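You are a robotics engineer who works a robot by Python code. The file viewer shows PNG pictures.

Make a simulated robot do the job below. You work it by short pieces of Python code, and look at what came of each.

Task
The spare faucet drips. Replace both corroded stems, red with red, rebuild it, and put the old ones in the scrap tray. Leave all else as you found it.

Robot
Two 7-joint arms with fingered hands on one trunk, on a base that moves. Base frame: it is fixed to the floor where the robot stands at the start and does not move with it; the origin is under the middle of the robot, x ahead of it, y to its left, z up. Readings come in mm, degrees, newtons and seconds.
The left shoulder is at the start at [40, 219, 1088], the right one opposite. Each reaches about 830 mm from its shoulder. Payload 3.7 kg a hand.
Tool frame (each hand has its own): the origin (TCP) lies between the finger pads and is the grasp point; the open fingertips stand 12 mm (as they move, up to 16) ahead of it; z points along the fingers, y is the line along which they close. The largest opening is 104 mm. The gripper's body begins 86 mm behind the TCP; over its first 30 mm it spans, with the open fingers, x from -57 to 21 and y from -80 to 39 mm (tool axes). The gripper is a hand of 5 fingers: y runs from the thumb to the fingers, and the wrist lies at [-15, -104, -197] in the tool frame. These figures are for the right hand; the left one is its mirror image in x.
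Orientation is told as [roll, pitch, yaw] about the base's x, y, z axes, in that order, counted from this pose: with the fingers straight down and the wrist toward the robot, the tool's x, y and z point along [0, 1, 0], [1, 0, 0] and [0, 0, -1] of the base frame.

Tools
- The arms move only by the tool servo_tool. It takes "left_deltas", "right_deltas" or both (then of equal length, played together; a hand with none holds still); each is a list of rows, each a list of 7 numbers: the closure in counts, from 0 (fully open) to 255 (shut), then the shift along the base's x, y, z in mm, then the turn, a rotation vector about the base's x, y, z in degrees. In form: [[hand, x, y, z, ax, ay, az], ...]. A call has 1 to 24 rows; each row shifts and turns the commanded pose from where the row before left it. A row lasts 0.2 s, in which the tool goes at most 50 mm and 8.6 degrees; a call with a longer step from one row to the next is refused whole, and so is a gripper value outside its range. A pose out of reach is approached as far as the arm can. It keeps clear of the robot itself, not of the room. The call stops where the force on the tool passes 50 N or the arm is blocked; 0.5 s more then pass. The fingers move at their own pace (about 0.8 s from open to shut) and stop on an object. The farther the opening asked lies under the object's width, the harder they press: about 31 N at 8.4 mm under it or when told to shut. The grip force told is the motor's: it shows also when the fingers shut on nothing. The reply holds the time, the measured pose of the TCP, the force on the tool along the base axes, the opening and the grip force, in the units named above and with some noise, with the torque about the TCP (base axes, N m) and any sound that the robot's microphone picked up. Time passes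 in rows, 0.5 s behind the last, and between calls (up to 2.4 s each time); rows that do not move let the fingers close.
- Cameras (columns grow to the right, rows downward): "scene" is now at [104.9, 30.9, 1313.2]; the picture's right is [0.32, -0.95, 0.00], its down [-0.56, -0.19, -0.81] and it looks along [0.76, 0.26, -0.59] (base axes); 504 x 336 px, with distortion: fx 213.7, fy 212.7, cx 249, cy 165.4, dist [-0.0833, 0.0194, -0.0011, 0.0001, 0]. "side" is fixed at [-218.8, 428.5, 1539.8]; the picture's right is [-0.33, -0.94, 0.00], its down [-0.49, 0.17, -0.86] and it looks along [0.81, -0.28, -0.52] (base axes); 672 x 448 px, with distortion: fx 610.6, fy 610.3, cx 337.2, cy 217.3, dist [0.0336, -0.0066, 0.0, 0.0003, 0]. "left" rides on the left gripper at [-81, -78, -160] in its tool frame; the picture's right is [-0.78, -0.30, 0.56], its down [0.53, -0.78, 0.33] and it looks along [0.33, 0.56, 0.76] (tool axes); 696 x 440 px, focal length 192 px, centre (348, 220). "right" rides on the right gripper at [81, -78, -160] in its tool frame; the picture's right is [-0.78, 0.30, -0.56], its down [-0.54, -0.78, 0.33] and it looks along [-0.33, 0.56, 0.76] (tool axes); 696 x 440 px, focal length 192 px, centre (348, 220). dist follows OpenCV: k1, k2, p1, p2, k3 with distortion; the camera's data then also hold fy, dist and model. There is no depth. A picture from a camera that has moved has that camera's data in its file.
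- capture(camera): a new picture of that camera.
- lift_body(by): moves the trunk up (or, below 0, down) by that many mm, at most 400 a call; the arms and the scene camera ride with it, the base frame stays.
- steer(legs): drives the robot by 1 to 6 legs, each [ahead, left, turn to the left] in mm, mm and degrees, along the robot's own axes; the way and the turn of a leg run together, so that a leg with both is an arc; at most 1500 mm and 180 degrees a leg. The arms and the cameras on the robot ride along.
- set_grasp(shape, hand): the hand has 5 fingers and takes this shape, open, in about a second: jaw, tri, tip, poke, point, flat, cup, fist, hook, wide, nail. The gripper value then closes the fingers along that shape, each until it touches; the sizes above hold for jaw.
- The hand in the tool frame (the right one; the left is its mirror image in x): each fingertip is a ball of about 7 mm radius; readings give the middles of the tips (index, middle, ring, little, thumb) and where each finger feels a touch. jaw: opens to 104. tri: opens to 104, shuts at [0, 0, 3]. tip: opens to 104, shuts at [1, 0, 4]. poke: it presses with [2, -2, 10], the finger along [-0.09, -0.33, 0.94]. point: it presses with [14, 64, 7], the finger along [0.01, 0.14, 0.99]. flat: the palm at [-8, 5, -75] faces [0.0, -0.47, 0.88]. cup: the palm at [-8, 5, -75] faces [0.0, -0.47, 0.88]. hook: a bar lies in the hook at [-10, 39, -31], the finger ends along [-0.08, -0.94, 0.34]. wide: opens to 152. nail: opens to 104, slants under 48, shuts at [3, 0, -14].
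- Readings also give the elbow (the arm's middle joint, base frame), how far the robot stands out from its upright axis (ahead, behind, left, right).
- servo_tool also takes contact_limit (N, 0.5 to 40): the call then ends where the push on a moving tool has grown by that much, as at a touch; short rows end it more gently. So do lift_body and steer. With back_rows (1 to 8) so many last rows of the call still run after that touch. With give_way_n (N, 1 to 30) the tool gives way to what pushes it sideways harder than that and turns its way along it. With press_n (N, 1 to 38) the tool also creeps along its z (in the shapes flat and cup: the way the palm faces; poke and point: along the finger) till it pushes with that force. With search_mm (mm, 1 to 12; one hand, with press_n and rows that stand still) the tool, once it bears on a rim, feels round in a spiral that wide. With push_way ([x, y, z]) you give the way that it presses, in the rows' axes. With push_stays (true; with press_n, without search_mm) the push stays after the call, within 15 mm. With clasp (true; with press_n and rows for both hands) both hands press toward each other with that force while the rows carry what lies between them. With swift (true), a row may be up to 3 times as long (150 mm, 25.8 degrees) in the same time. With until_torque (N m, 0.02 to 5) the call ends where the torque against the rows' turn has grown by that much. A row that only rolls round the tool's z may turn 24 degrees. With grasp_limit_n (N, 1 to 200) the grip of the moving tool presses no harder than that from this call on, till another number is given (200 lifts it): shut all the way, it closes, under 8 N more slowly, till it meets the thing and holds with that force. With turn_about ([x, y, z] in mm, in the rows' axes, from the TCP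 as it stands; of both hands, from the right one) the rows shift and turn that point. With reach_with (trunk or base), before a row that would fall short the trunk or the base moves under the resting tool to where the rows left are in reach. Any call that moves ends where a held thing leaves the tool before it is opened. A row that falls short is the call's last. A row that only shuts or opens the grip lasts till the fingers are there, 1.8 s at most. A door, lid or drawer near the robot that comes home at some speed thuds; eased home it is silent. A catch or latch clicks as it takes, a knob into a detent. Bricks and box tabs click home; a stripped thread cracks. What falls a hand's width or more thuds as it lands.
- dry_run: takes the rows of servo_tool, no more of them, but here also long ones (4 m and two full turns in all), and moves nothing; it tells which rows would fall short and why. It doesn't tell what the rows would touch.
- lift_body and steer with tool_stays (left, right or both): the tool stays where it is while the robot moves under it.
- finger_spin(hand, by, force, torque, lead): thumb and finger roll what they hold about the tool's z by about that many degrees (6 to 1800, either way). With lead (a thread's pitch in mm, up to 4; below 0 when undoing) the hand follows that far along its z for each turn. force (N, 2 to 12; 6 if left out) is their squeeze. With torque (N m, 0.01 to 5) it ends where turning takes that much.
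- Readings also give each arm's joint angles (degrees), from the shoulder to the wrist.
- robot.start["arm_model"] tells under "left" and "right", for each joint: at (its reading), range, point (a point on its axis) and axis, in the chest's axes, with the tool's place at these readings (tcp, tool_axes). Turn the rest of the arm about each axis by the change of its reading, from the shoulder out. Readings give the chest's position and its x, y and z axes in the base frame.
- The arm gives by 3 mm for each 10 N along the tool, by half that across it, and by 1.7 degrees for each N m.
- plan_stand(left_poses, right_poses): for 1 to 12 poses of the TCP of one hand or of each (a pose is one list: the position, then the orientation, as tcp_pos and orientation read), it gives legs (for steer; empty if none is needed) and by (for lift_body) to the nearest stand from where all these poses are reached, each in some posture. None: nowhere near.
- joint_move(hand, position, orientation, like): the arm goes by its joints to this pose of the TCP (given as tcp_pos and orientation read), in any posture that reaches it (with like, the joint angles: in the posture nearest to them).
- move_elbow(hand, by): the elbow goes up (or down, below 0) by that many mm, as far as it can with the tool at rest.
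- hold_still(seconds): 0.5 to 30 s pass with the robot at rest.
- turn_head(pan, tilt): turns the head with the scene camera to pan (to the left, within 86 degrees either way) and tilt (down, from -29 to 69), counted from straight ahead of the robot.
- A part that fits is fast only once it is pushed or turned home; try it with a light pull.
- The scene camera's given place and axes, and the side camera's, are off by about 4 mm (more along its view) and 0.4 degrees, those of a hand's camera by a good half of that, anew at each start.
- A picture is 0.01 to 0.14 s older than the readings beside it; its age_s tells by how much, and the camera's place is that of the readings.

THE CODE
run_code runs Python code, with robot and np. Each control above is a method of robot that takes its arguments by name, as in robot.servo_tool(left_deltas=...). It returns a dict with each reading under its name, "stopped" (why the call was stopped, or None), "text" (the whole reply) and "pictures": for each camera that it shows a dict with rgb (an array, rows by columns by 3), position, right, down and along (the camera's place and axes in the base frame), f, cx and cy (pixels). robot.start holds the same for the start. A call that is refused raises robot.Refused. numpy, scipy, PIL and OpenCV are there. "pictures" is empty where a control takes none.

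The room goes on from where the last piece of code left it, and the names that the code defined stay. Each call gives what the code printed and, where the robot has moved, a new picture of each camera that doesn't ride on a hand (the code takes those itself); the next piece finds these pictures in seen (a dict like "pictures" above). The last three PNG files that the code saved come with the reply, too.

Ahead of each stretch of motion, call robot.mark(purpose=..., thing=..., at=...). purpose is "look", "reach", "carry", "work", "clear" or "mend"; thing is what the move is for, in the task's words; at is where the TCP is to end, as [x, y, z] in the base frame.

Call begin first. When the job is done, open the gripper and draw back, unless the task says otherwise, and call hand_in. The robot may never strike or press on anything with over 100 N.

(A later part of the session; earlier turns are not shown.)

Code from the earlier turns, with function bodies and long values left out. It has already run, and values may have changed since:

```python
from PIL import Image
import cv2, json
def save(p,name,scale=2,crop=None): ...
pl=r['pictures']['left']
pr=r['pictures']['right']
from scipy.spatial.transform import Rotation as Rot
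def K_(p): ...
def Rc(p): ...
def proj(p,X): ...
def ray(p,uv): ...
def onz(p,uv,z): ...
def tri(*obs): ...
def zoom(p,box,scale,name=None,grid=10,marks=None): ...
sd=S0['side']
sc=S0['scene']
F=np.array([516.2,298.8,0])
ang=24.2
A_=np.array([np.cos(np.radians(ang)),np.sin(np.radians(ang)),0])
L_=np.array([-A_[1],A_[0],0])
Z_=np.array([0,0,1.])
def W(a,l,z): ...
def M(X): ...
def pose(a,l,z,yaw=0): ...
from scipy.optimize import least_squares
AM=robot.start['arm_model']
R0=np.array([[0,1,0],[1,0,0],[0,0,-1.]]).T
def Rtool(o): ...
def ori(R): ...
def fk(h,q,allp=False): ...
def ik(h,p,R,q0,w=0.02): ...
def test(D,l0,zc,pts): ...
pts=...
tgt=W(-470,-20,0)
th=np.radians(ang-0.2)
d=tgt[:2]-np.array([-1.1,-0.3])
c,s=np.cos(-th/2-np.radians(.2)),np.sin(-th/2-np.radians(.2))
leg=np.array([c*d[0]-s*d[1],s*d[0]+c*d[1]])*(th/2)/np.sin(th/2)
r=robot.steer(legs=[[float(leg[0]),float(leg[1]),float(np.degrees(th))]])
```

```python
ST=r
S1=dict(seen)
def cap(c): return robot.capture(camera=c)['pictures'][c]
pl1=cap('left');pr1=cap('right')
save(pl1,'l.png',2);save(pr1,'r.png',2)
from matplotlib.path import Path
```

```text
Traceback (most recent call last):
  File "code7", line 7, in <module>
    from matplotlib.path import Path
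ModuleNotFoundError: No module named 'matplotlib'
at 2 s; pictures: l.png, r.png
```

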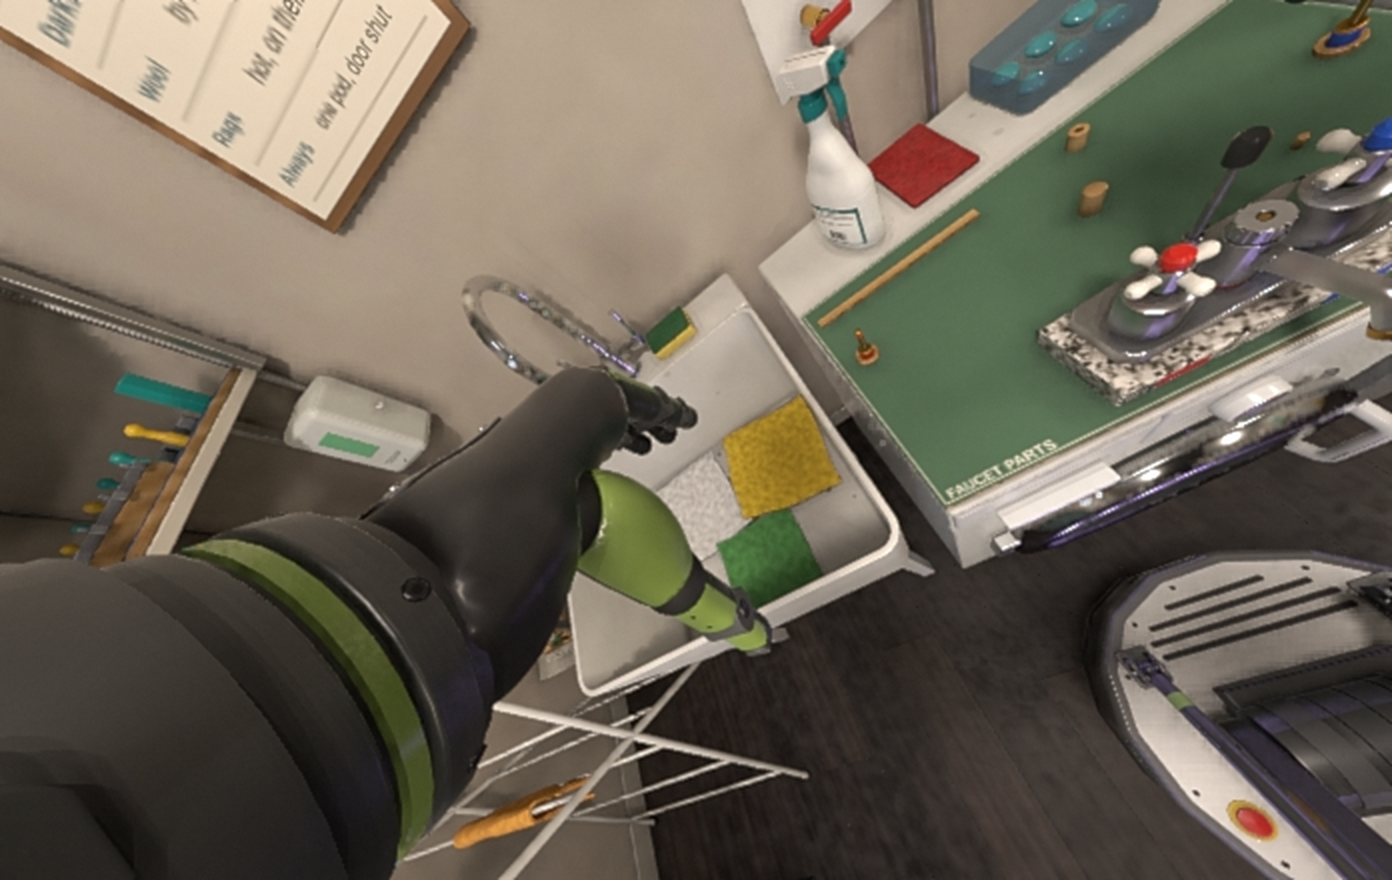

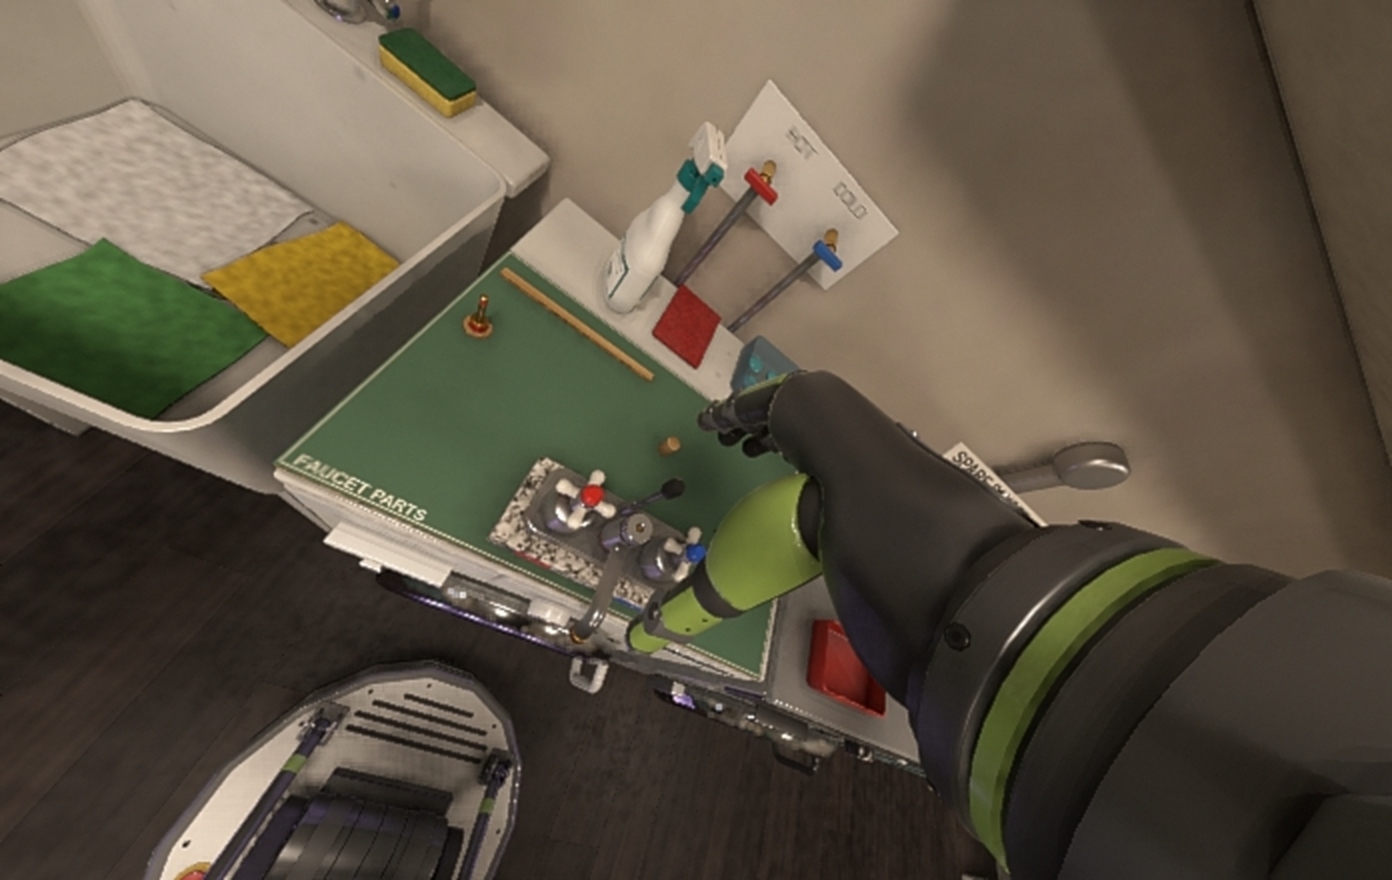

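```python
CAM={'right':(np.array([81,-78,-160.]),None),'left':(np.array([-81,-78,-160.]),None)}
def camtool(h,p,st):
    R=Rtool(st[h+'_orientation']);t=np.array(st[h+'_tcp_pos'])
    return R.T@(np.array(p['position'])-t), Rc(p)@R
for h,p in (('right',pr1),('left',pl1)):
    CAM[h]=camtool(h,p,ST); print(CAM[h][0].round(1),CAM[h][1].round(3))
def vcam(h,t,R):
    c,Rr=CAM[h]; Q=Rr@R.T
    return dict(position=t+R@c,right=Q[0],down=Q[1],along=Q[2],f=191.7,cx=348.,cy=220.)
mask=np.array([(340,205),(400,180),(435,190),(470,215),(520,255),(570,258),(620,280),(900,285),(900,600),(500,600),(500,440),(455,350),(410,295),(320,335),(305,315),(350,265),(370,240),(345,228)],np.float32)
BTL=np.array([935.4,94.7,1103.2]);BBL=np.array([782.9,35.6,850.3]);BTR=np.array([1090,-268,1103.2])
bu=BTR-BTL;bv=BBL-BTL;bn=np.cross(bv,bu);bn/=np.linalg.norm(bn);print(bn,M(BTL),M(BBL),M(BTR))
print('cabinet',M(tri((pr,(636,118)),(pl,(116,18)))[0]),tri((pr,(636,118)),(pl,(116,18))))
G=np.array([BTL+u*bu+v*bv for u in np.linspace(.02,.98,6) for v in np.linspace(.14,.98,4)])
handpts=np.array([[6,59,11],[-28,60,7],[-43,57,-12],[0,-60,9],[-58,74,-60],[24,74,-60],[-58,74,-120],[81,-78,-160],[-15,-104,-197]])
cp=np.array(ST['chest position']);cR=np.array(ST['chest axes']).T
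rng=np.random.default_rng(0);best=[]
for i in range(60000):
    o=np.array([rng.uniform(-30,30),rng.uniform(-50,25),rng.uniform(-50,30)]);R=Rot.from_euler('z',ang,degrees=True).as_matrix()@Rtool(o)
    t=W(rng.uniform(-80,200),rng.uniform(-800,-400),rng.uniform(930,1100))
    hp=t+handpts@R.T
    if ((hp-BTL)@bn).min()<50 or hp[:,2].min()<925: continue
    c=vcam('right',t,R)
    if (((G-c['position'])@c['along'])<30).any(): continue
    uv=proj(c,G)
    if uv.min()<3 or uv[:,0].max()>693 or uv[:,1].max()>437: continue
    if any(cv2.pointPolygonTest(mask,(float(a),float(b)),False)>=0 for a,b in uv): continue
    du=proj(c,G+bu/np.linalg.norm(bu))-uv;dv=proj(c,G+bv/np.linalg.norm(bv))-uv
    sv=np.linalg.svd(np.stack([du,dv],2))[1][:,1]
    best.append((np.exp(np.log(sv).mean()),sv.min(),M(t),o.round(),t,R))
best.sort(key=lambda b:-b[0])
for b in best[:15]:
    q,e=ik('right',cR.T@(b[4]-cp),cR.T@b[5],np.array([90,50,-90,100,-110,60,-130.]))
    print(round(b[0],2),round(b[1],2),b[2],b[3],q.round(),round(e))
```

```text
[  79.9  -76.8 -160.9] [[-0.777  0.296 -0.556]
 [-0.534 -0.777  0.332]
 [-0.334  0.555  0.762]]
[ -79.6  -77.8 -157.9] [[-0.778 -0.294  0.556]
 [ 0.533 -0.777  0.334]
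 [ 0.334  0.556  0.761]]
[-0.77258571 -0.32931279  0.54283   ] [ 298.7 -358.  1103.2] [ 135.4 -349.4  850.3] [ 291.  -752.2 1103.2]
cabinet [-313.4  128.  1317.5] (array([ 177.9,  287.1, 1317.5]), [[-72.7, 27.6], [-165.3, -116.3]])
0.7 0.54 [  78.1 -741.5  987.6] [ 27. -12. -18.] [  71.   76.  -50.   51.  -90.   51. -172.] 76
0.7 0.53 [  75.6 -741.4  997. ] [ 22. -13. -14.] [  82.   79.  -66.   55.  -90.   48. -172.] 80
0.66 0.56 [  97.1 -757.   968. ] [ 11. -33.   5.] [ 121.   82. -134.   67.  -90.    5. -172.] 121
0.66 0.53 [ 130.7 -753.7 1055.8] [ 26. -16. -13.] [  95.   71.  -72.   44.  -90.   47. -172.] 102
0.65 0.52 [  75.7 -736.4 1032.4] [  3. -28.   3.] [ 147.   83. -147.   71.  -95.   22. -172.] 93
0.65 0.56 [  58.8 -744.8  999.1] [ 25. -26. -15.] [  36.   83.  -20.   64.  -90.   38. -172.] 81
0.65 0.43 [  59.6 -695.6 1053.7] [ 12. -18. -19.] [ 118.   81. -102.   63.  -90.   49. -172.] 30
0.65 0.53 [  16.3 -716.9  955.4] [ 29. -20. -23.] [ 160.  100. -147.   71.  -85.   39. -172.] 52
0.65 0.56 [  14.2 -791.1  958.6] [ 29. -20. -18.] [ 155.   95. -147.   64.  -82.   35. -172.] 98
0.64 0.53 [ 118.2 -773.  1051.6] [ 28. -15. -15.] [  92.   72.  -68.   43.  -90.   47. -172.] 107
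0.64 0.52 [  57.1 -736.1 1036.1] [ 17. -24. -13.] [  88.   86.  -73.   65.  -90.   39. -172.] 71
0.64 0.59 [ 132.7 -758.1 1047.6] [ 29. -19.  -8.] [  86.   72.  -62.   47.  -90.   45. -172.] 121
0.63 0.5 [   9.6 -733.2  991.8] [ 28. -24. -27.] [ 168.  101. -147.   70.  -90.   42. -172.] 44
0.63 0.53 [  97.1 -728.3 1027.2] [  9. -34.   5.] [ 140.   83. -142.   71.  -90.   14. -172.] 106
0.63 0.48 [   9.1 -770.  1022.8] [ 21. -18. -21.] [  38.   87.  -18.   61.  -90.   48. -172.] 66
at 2 s; pictures: none, as the robot has not moved
```

```python
def search(G,N=80000,lr=(-750,-400)):
    best=[]
    for i in range(N):
        o=np.array([rng.uniform(-25,25),rng.uniform(-50,15),rng.uniform(-45,30)]);R=Rot.from_euler('z',ang,degrees=True).as_matrix()@Rtool(o)
        t=W(rng.uniform(0,260),rng.uniform(*lr),rng.uniform(950,1200))
        hp=t+handpts@R.T
        if ((hp-BTL)@bn).min()<40 or hp[:,2].min()<925: continue
        wr=hp[-1]; sh=cp+cR@np.array([39,-221,0])
        if np.linalg.norm(wr-sh)>610: continue
        c=vcam('right',t,R)
        if (((G-c['position'])@c['along'])<30).any(): continue
        uv=proj(c,G)
        if uv.min()<3 or uv[:,0].max()>693 or uv[:,1].max()>437: continue
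        if any(cv2.pointPolygonTest(mask,(float(a),float(b)),False)>=0 for a,b in uv): continue
        du=proj(c,G+bu/np.linalg.norm(bu))-uv;dv=proj(c,G+bv/np.linalg.norm(bv))-uv
        sv=np.linalg.svd(np.stack([du,dv],2))[1][:,1]
        best.append((np.exp(np.log(sv).mean()),sv.min(),M(t),o.round(),t,R))
    best.sort(key=lambda b:-b[0])
    for b in best[:14]:
        q,e=ik('right',cR.T@(b[4]-cp),cR.T@b[5],np.array([90,50,-90,100,-110,60,-130.]))
        print(round(b[0],2),round(b[1],2),b[2],b[3],q.round(),round(e))
    return best
G=np.array([BTL+u*bu+v*bv for u in np.linspace(.4,.98,4) for v in np.linspace(.14,.42,2)])
b1=search(G,60000,(-800,-500));print()
G=np.array([BTL+u*bu+v*bv for u in np.linspace(.02,.6,4) for v in np.linspace(.14,.6,3)])
b2=search(G,60000,(-700,-400))
def rect(p,s=3.5):
    w=int(np.linalg.norm(bu)*s*1.06);h=int(np.linalg.norm(bv)*s*1.06)
    U,V=np.meshgrid(np.linspace(-.03,1.03,w),np.linspace(-.03,1.03,h))
    X=BTL+U.reshape(-1,1)*bu+V.reshape(-1,1)*bv
    uv=proj(p,X).astype(np.float32)
    return cv2.remap(np.asarray(p['rgb']),uv[:,0].reshape(h,w),uv[:,1].reshape(h,w),cv2.INTER_CUBIC)
Image.fromarray(rect(S1['side'])).save('a.png')
```

```text
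0.98 0.58 [ 149.6 -709.9 1027.1] [  9. -22. -35.] [  99.   62.  -87.   36.  -98.   41. -169.] 0
0.98 0.63 [ 111.1 -692.2  985.9] [ 15.  -9. -35.] [  94.   65.  -78.   37.  -93.   53. -171.] 0
0.95 0.7 [ 117.3 -746.3  998.7] [ 25. -22. -37.] [  80.   71.  -64.   42.  -90.   36. -172.] 21
0.95 0.64 [  72.8 -691.9  981. ] [ 20.  -6. -42.] [  90.   75.  -76.   52.  -96.   54. -156.] 0
0.95 0.57 [ 160.3 -710.2 1047.6] [ 17. -29. -42.] [  99.   65.  -89.   44. -103.   32. -155.] 0
0.93 0.56 [ 138.3 -718.  1019.1] [  5. -31. -28.] [  96.   70.  -89.   49.  -96.   28. -172.] 0
0.93 0.58 [ 152.5 -741.6 1041. ] [ -4. -40. -15.] [ 112.   70. -120.   50.  -90.    9. -172.] 25
0.93 0.48 [ 194.  -687.8 1071.4] [  8. -42. -36.] [ 101.   64.  -96.   51. -133.   24. -129.] 0
0.91 0.5 [ 182.9 -706.7 1065. ] [-14. -46.  -9.] [ 114.   65. -126.   49.  -91.    2. -172.] 4
0.91 0.5 [ 215.6 -680.9 1124.2] [ 17. -47. -39.] [ 105.   60.  -99.   43. -122.   16. -134.] 0
0.91 0.65 [  77.4 -759.8 1028.6] [ 10. -21. -31.] [ 110.   76. -102.   49.  -90.   39. -172.] 19
0.91 0.51 [ 165.1 -721.8 1026.4] [  2. -48. -23.] [  96.   70. -103.   50.  -90.    1. -172.] 4
0.9 0.46 [ 171.3 -689.7 1056.4] [  5. -23. -40.] [ 106.   57.  -96.   39. -112.   44. -150.] 0
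0.9 0.65 [ 109.1 -726.4  986.2] [ 23. -23. -36.] [  74.   73.  -59.   48.  -90.   36. -172.] 12

0.95 0.68 [ 119.8 -614.  1005.6] [ 13. -19. -25.] [  91.   75.  -79.   67.  -99.   44. -160.] 0
0.94 0.7 [ 110.2 -619.1  995.7] [ 18. -16. -27.] [  86.   76.  -73.   65.  -95.   46. -161.] 0
0.94 0.54 [ 127.  -560.9 1018.8] [  5. -24. -35.] [  97.   73.  -87.   86. -134.   57. -121.] 0
0.93 0.7 [ 140.6 -614.8 1017.3] [  8. -25. -16.] [ 100.   73.  -92.   64.  -90.   35. -172.] 2
0.93 0.54 [ 128.  -547.   997.3] [ 13. -19. -38.] [  93.   73.  -85.   86. -130.   55. -117.] 0
0.9 0.68 [  82.2 -579.1  957. ] [ 24. -16. -34.] [  70.   85.  -67.   85. -107.   38. -135.] 0
0.9 0.52 [ 152.8 -546.8 1022.2] [ 19. -26. -43.] [  93.   72.  -84.   85. -139.   51. -107.] 0
0.9 0.63 [  96.2 -562.8  976.5] [ 21. -11. -34.] [  84.   79.  -75.   82. -108.   49. -135.] 0
0.9 0.6 [ 153.7 -575.4 1034.2] [ 22. -24. -37.] [  94.   73.  -83.   75. -119.   40. -128.] 0
0.89 0.61 [ 129.8 -583.4 1019.4] [ 19. -21. -34.] [  92.   76.  -81.   76. -113.   44. -136.] 0
0.89 0.55 [  95.4 -572.7 1032.5] [  7. -19. -36.] [  99.   76.  -83.   86. -125.   62. -128.] 0
0.89 0.58 [ 168.1 -576.4 1049.1] [ 24. -21. -40.] [  98.   69.  -85.   69. -115.   44. -129.] 0
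0.88 0.71 [ 219.  -555.9 1156.5] [-15. -42.  22.] [ 133.   60. -136.   68.  -90.    6. -172.] 55
0.88 0.63 [ 150.9 -580.9 1019.8] [ 22. -31. -30.] [  88.   77.  -82.   76. -115.   26. -136.] 0
at 2 s; pictures: a.png
```

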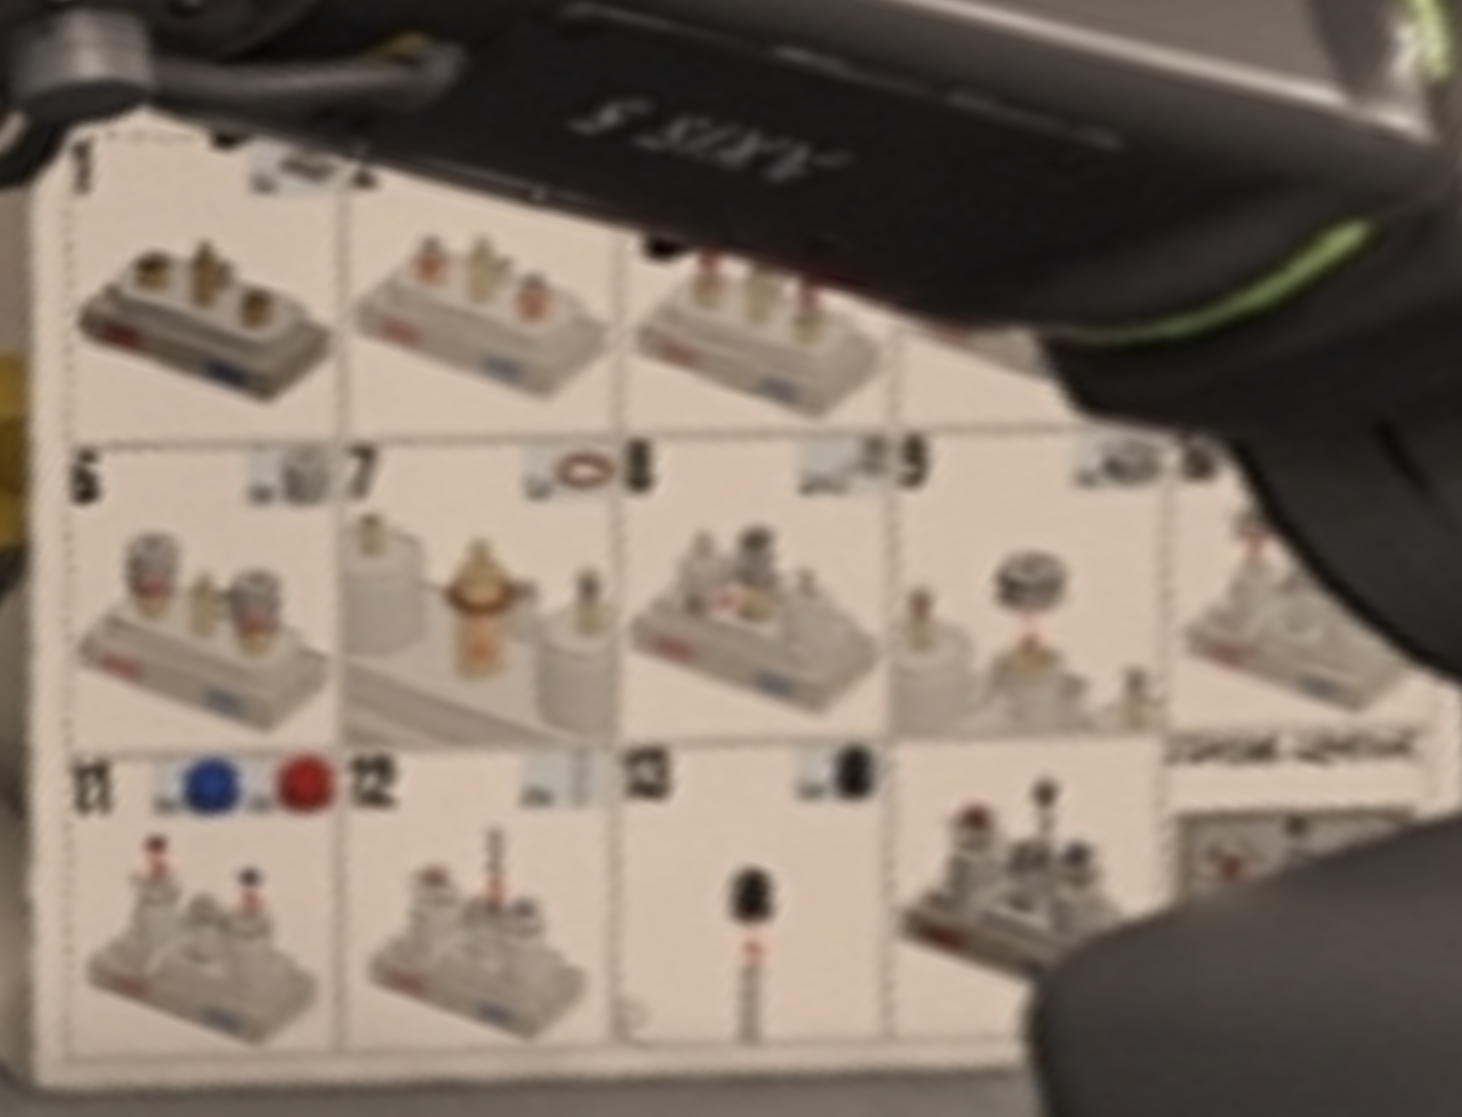

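```python
ps=[robot.capture(camera='right') for i in range(4)]
print(ps[0].keys())
for p in ps: print(p['pictures']['right']['position'],p['pictures']['right']['along'])
def Ry(yaw,roll=0,pitch=0): return Rot.from_euler('z',ang+yaw,degrees=True).as_matrix()@Rtool([roll,pitch,0])
def cur(h): return np.array(ST[h+'_tcp_pos'],float),Rtool(ST[h+'_orientation'])
GR={'left':0,'right':0}
def path(h,wps,grip=None,v=42,w=7.5,p0=None,R_0=None,blend=25,ease=True):
    """smooth rows through waypoints [(pos,R or None)], corners rounded"""
    if p0 is None: p0,R_0=cur(h)
    P=[np.array(p0,float)];Rs=[R_0]
    for p,R in wps: P.append(np.array(p,float));Rs.append(Rs[-1] if R is None else R)
    dp=[];dr=[];cost=[]
    for i in range(1,len(P)):
        rv=Rot.from_matrix(Rs[i]@Rs[i-1].T).as_rotvec()
        cost.append(max(np.linalg.norm(P[i]-P[i-1])/v,np.degrees(np.linalg.norm(rv))/w,1e-3))
    T=np.r_[0,np.cumsum(cost)]
    from scipy.spatial.transform import Slerp
    sl=Slerp(T,Rot.from_matrix(np.array(Rs)))
    n=int(np.ceil(T[-1]+(1.2 if ease and T[-1]>1 else 0)));n=max(n,1)
    wt=np.ones(n)
    if ease and n>=3: wt[0]=0.5;wt[-1]=0.35
    ts=np.r_[0,np.cumsum(wt)]/wt.sum()*T[-1];ts[-1]=T[-1]
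    PP=np.array([[np.interp(t,T,[p[k] for p in P]) for k in range(3)] for t in ts]);RR=sl(np.clip(ts,0,T[-1]))
    g0=GR[h];g1=g0 if grip is None else grip
    rows=[]
    for i in range(1,n+1):
        g=g1(i/n) if callable(g1) else g1
        rows.append([float(g),*(PP[i]-PP[i-1]).tolist(),*np.degrees((RR[i]*RR[i-1].inv()).as_rotvec()).tolist()])
    return rows
def brief(r,hs=('left','right')):
    for h in hs:
        o=np.array(r[h+'_orientation'])
        print(h,'M',M(r[h+'_tcp_pos']),'ori',o[:2],'yawrel',round(o[2]-ang,1),'F',r[h+'_force'],'T',r[h+'_torque'],'gap',r[h+'_finger_gap'],'gf',r[h+'_grasp_force'],'q',np.round(r[h+'_joint angles']).tolist())
    std=('clock','left_','right_','trunk','robot x','stands','chest','head')
    ex=[l for l in r['text'].split('\n') if not l.startswith(std) or 'touch' in l or 'mean' in l or 'feel' in l]
    print('  t',r['clock'],'stopped',r['stopped'],ex)
def upd(r,hs):
    global ST
    ST=r;brief(r,hs);return r
def run(h,rows,**kw):
    for i in range(0,len(rows),24):
        r=robot.servo_tool(**{h+'_deltas':rows[i:i+24]},**kw);upd(r,[h])
        GR[h]=rows[min(i+23,len(rows)-1)][0]
        if r['stopped']: break
    return r
def dry(h,rows): print(robot.dry_run(**{h+'_deltas':rows})['text'])
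for yaw in (-45,45):
    rows=path('right',[(W(0,-60,1045),Ry(yaw))]);print(len(rows));dry('right',rows+[[0,0,0,-75,0,0,0]])
    q,e=ik('right',cR.T@(W(0,-60,970)-cp),cR.T@Ry(yaw),np.array([90,50,-90,100,-110,60,-130.]));print(q.round(),e)
for yaw in (45,-45,0):
    rows=path('left',[(W(0,60,1045),Ry(yaw))]);print(len(rows));dry('left',rows+[[0,0,0,-75,0,0,0]])
    q,e=ik('left',cR.T@(W(0,60,970)-cp),cR.T@Ry(yaw),np.array([90,50,90,100,110,-60,130.]));print(q.round(),e)
```

```text
dict_keys(['stopped', 'text', 'taken', 'pictures'])
[ 349.7  364.7 1316.7] [ 0.6426 -0.0821 -0.7617]
[ 349.7  364.7 1316.7] [ 0.6426 -0.0821 -0.7617]
[ 349.7  364.7 1316.7] [ 0.6426 -0.0821 -0.7617]
[ 349.7  364.7 1316.7] [ 0.6426 -0.0821 -0.7617]
8
every row is in reach
right fingertips at the last pose, as now bent (base frame): [[597.0, 227.0, 968.0], [591.0, 211.0, 967.0], [585.0, 195.0, 971.0], [578.0, 182.0, 990.0], [485.0, 263.0, 969.0]]
[ 124.    8. -114.   98.  -88.   91.  -53.] 0.011400490287993363
8
every row is in reach
right fingertips at the last pose, as now bent (base frame): [[555.0, 299.0, 968.0], [571.0, 294.0, 967.0], [587.0, 287.0, 971.0], [601.0, 280.0, 990.0], [519.0, 187.0, 969.0]]
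[ 102.   38.  -90.  109.  -96.   61. -149.] 0.01474459027840682
11
left hand would fall short: row 8, 9, 10, 11, 12 (row 8: the arm would meet the other arm; short by 7.0 mm and 1.0 degrees; the last pose is in reach with the trunk moved by 100.0 mm; with reach_with the robot looks for a place from which the rows are in reach)
left fingertips at the last pose, as now bent (base frame): [[517.0, 403.0, 967.0], [502.0, 410.0, 966.0], [486.0, 417.0, 970.0], [471.0, 419.0, 989.0], [470.0, 295.0, 968.0]]
[  96.  -23.  147.    2.  164. -113.   62.] 180.70750575635668
11
every row is in reach
left fingertips at the last pose, as now bent (base frame): [[543.0, 325.0, 967.0], [550.0, 340.0, 966.0], [557.0, 356.0, 970.0], [560.0, 371.0, 989.0], [436.0, 372.0, 968.0]]
[ 87.  42. -70. 111.  79. -73.  24.] 0.013561873305417948
11
left hand would fall short: row 10, 11, 12 (row 10: the arm would meet the other arm; short by 26.0 mm and 0.0 degrees; the last pose is in reach with the trunk moved by 100.0 mm; with reach_with the robot looks for a place from which the rows are in reach)
left fingertips at the last pose, as now bent (base frame): [[547.0, 369.0, 967.0], [540.0, 385.0, 966.0], [534.0, 401.0, 970.0], [525.0, 413.0, 989.0], [437.0, 326.0, 968.0]]
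[110.  34. -97. 116.  70. -82.  85.] 0.008083738133768665
at 2 s; pictures: scene, side
```

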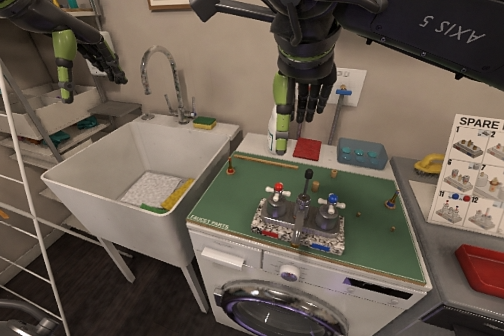

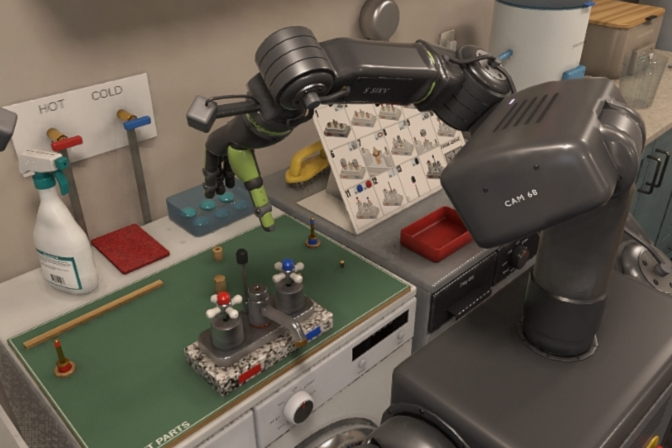

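```python
def cg(gap): return float(np.clip(round(255*(1-gap/104.)),0,255))
robot.mark(purpose='reach',thing='blue handle',at=W(0,-60,1045).tolist())
r=upd(robot.set_grasp(shape='tip',hand='right'),['right']);print(r['right_fingertips'])
r=run('right',path('right',[(W(-20,-40,1085),Ry(33)),(W(0,-60,1045),Ry(45))],grip=cg(42)));print(r['right_fingertips'])
H1=cap('right');save(H1,'r.png',2)
zoom(H1,(220,200,400,360),7,'a.png')
```

```text
right M [ -48.8   45.9 1156.3] ori [-0.1  0.1] yawrel -0.2 F [-0.1, -0.9, 0.1] T [0.0, 0.03, -0.01] gap 103.0 gf 0.0 q [124.0, 6.0, -78.0, 87.0, -93.0, 102.0, -99.0]
  t 3.0 stopped None []
[[1.3, 57.7, 3.1], [-9.1, -3.9, -45.5], [-25.3, -7.0, -52.5], [-36.8, -10.3, -56.0], [0.2, -59.4, 1.8]]
right M [  -2.4  -59.  1046.5] ori [0.  0.3] yawrel 44.6 F [-0.4, -0.7, 0.4] T [-0.01, -0.02, -0.01] gap 42.5 gf 0.1 q [102.0, 34.0, -75.0, 104.0, -92.0, 75.0, -152.0]
  t 5.6 stopped None ["right joints allow a turn about the tool's z of: [170.0, -10.0]"]
[[0.1, 28.2, 4.3], [-9.2, -4.2, -46.7], [-24.5, -7.0, -55.9], [-36.1, -9.1, -61.6], [0.1, -29.2, 2.8]]
at 6 s; pictures: scene, side, r.png, a.png
```

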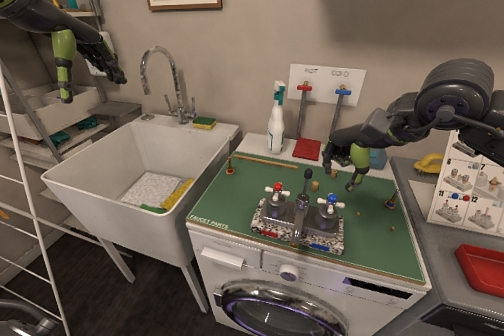

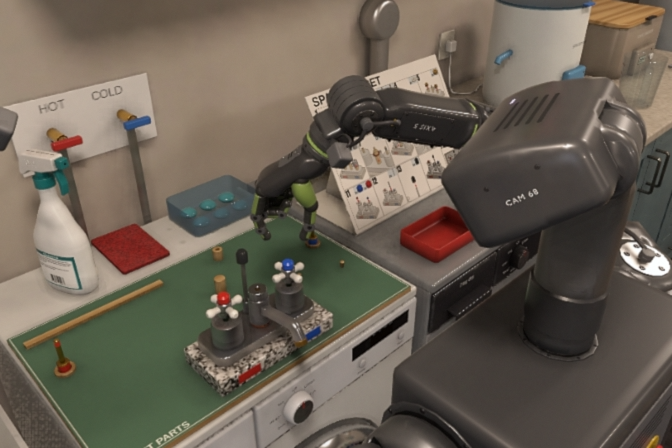

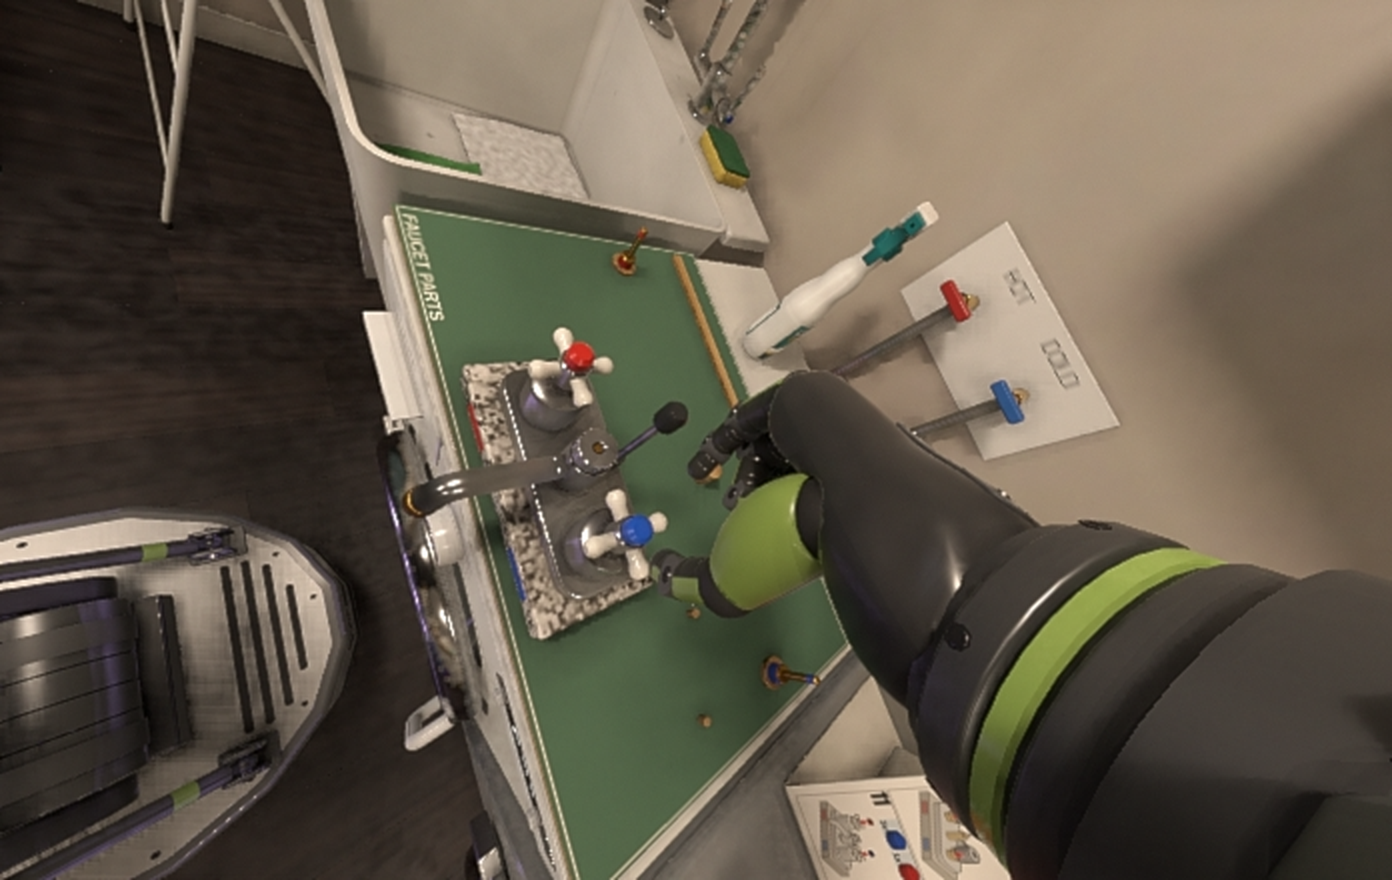

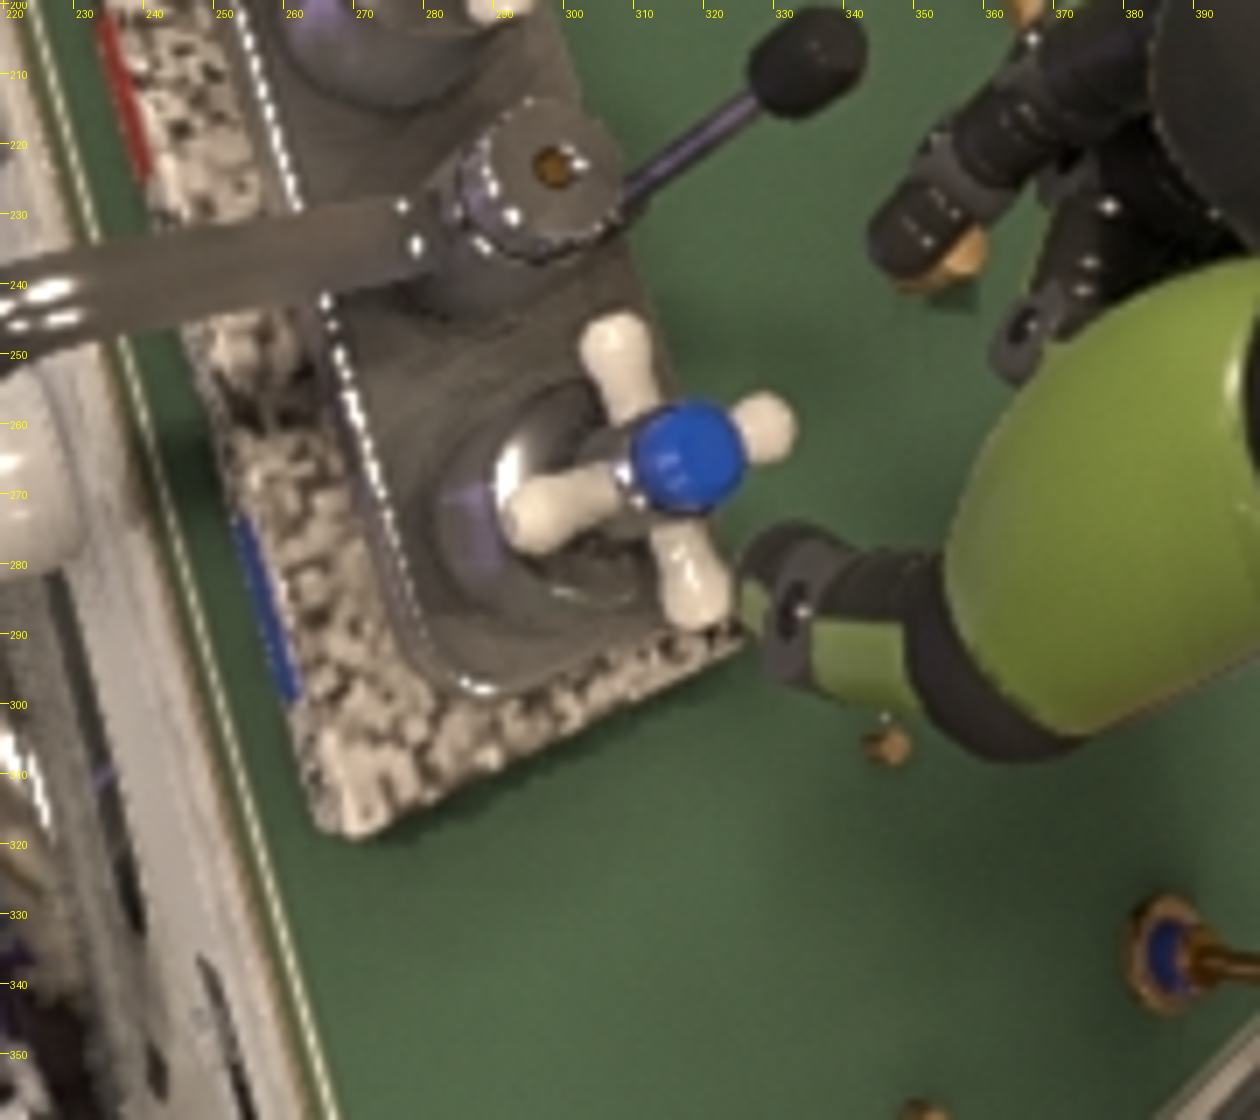

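```python
S2=dict(seen);STH1=ST
def mosaic(ims,name,cols=2):
    w=max(i.width for i in ims);h=max(i.height for i in ims);rows=-(-len(ims)//cols)
    m=Image.new('RGB',(w*cols,h*rows))
    for k,i in enumerate(ims): m.paste(i,((k%cols)*w,(k//cols)*h))
    m.save(name)
mosaic([zoom(pr1,(270,210,360,300),8),zoom(pr1,(220,120,310,210),8),zoom(H1,(255,100,345,190),8),zoom(H1,(335,300,425,390),8)],'a.png')
mosaic([zoom(pl1,(550,50,690,160),5.2),zoom(pl1,(395,140,485,210),8),zoom(pl1,(525,0,696,115),4.2),zoom(S2['side'],(10,320,100,390),8)],'b.png')
zoom(S2['scene'],(220,145,410,260),7.5,'c.png')
```

```text
at 6 s; pictures: a.png, b.png, c.png
```

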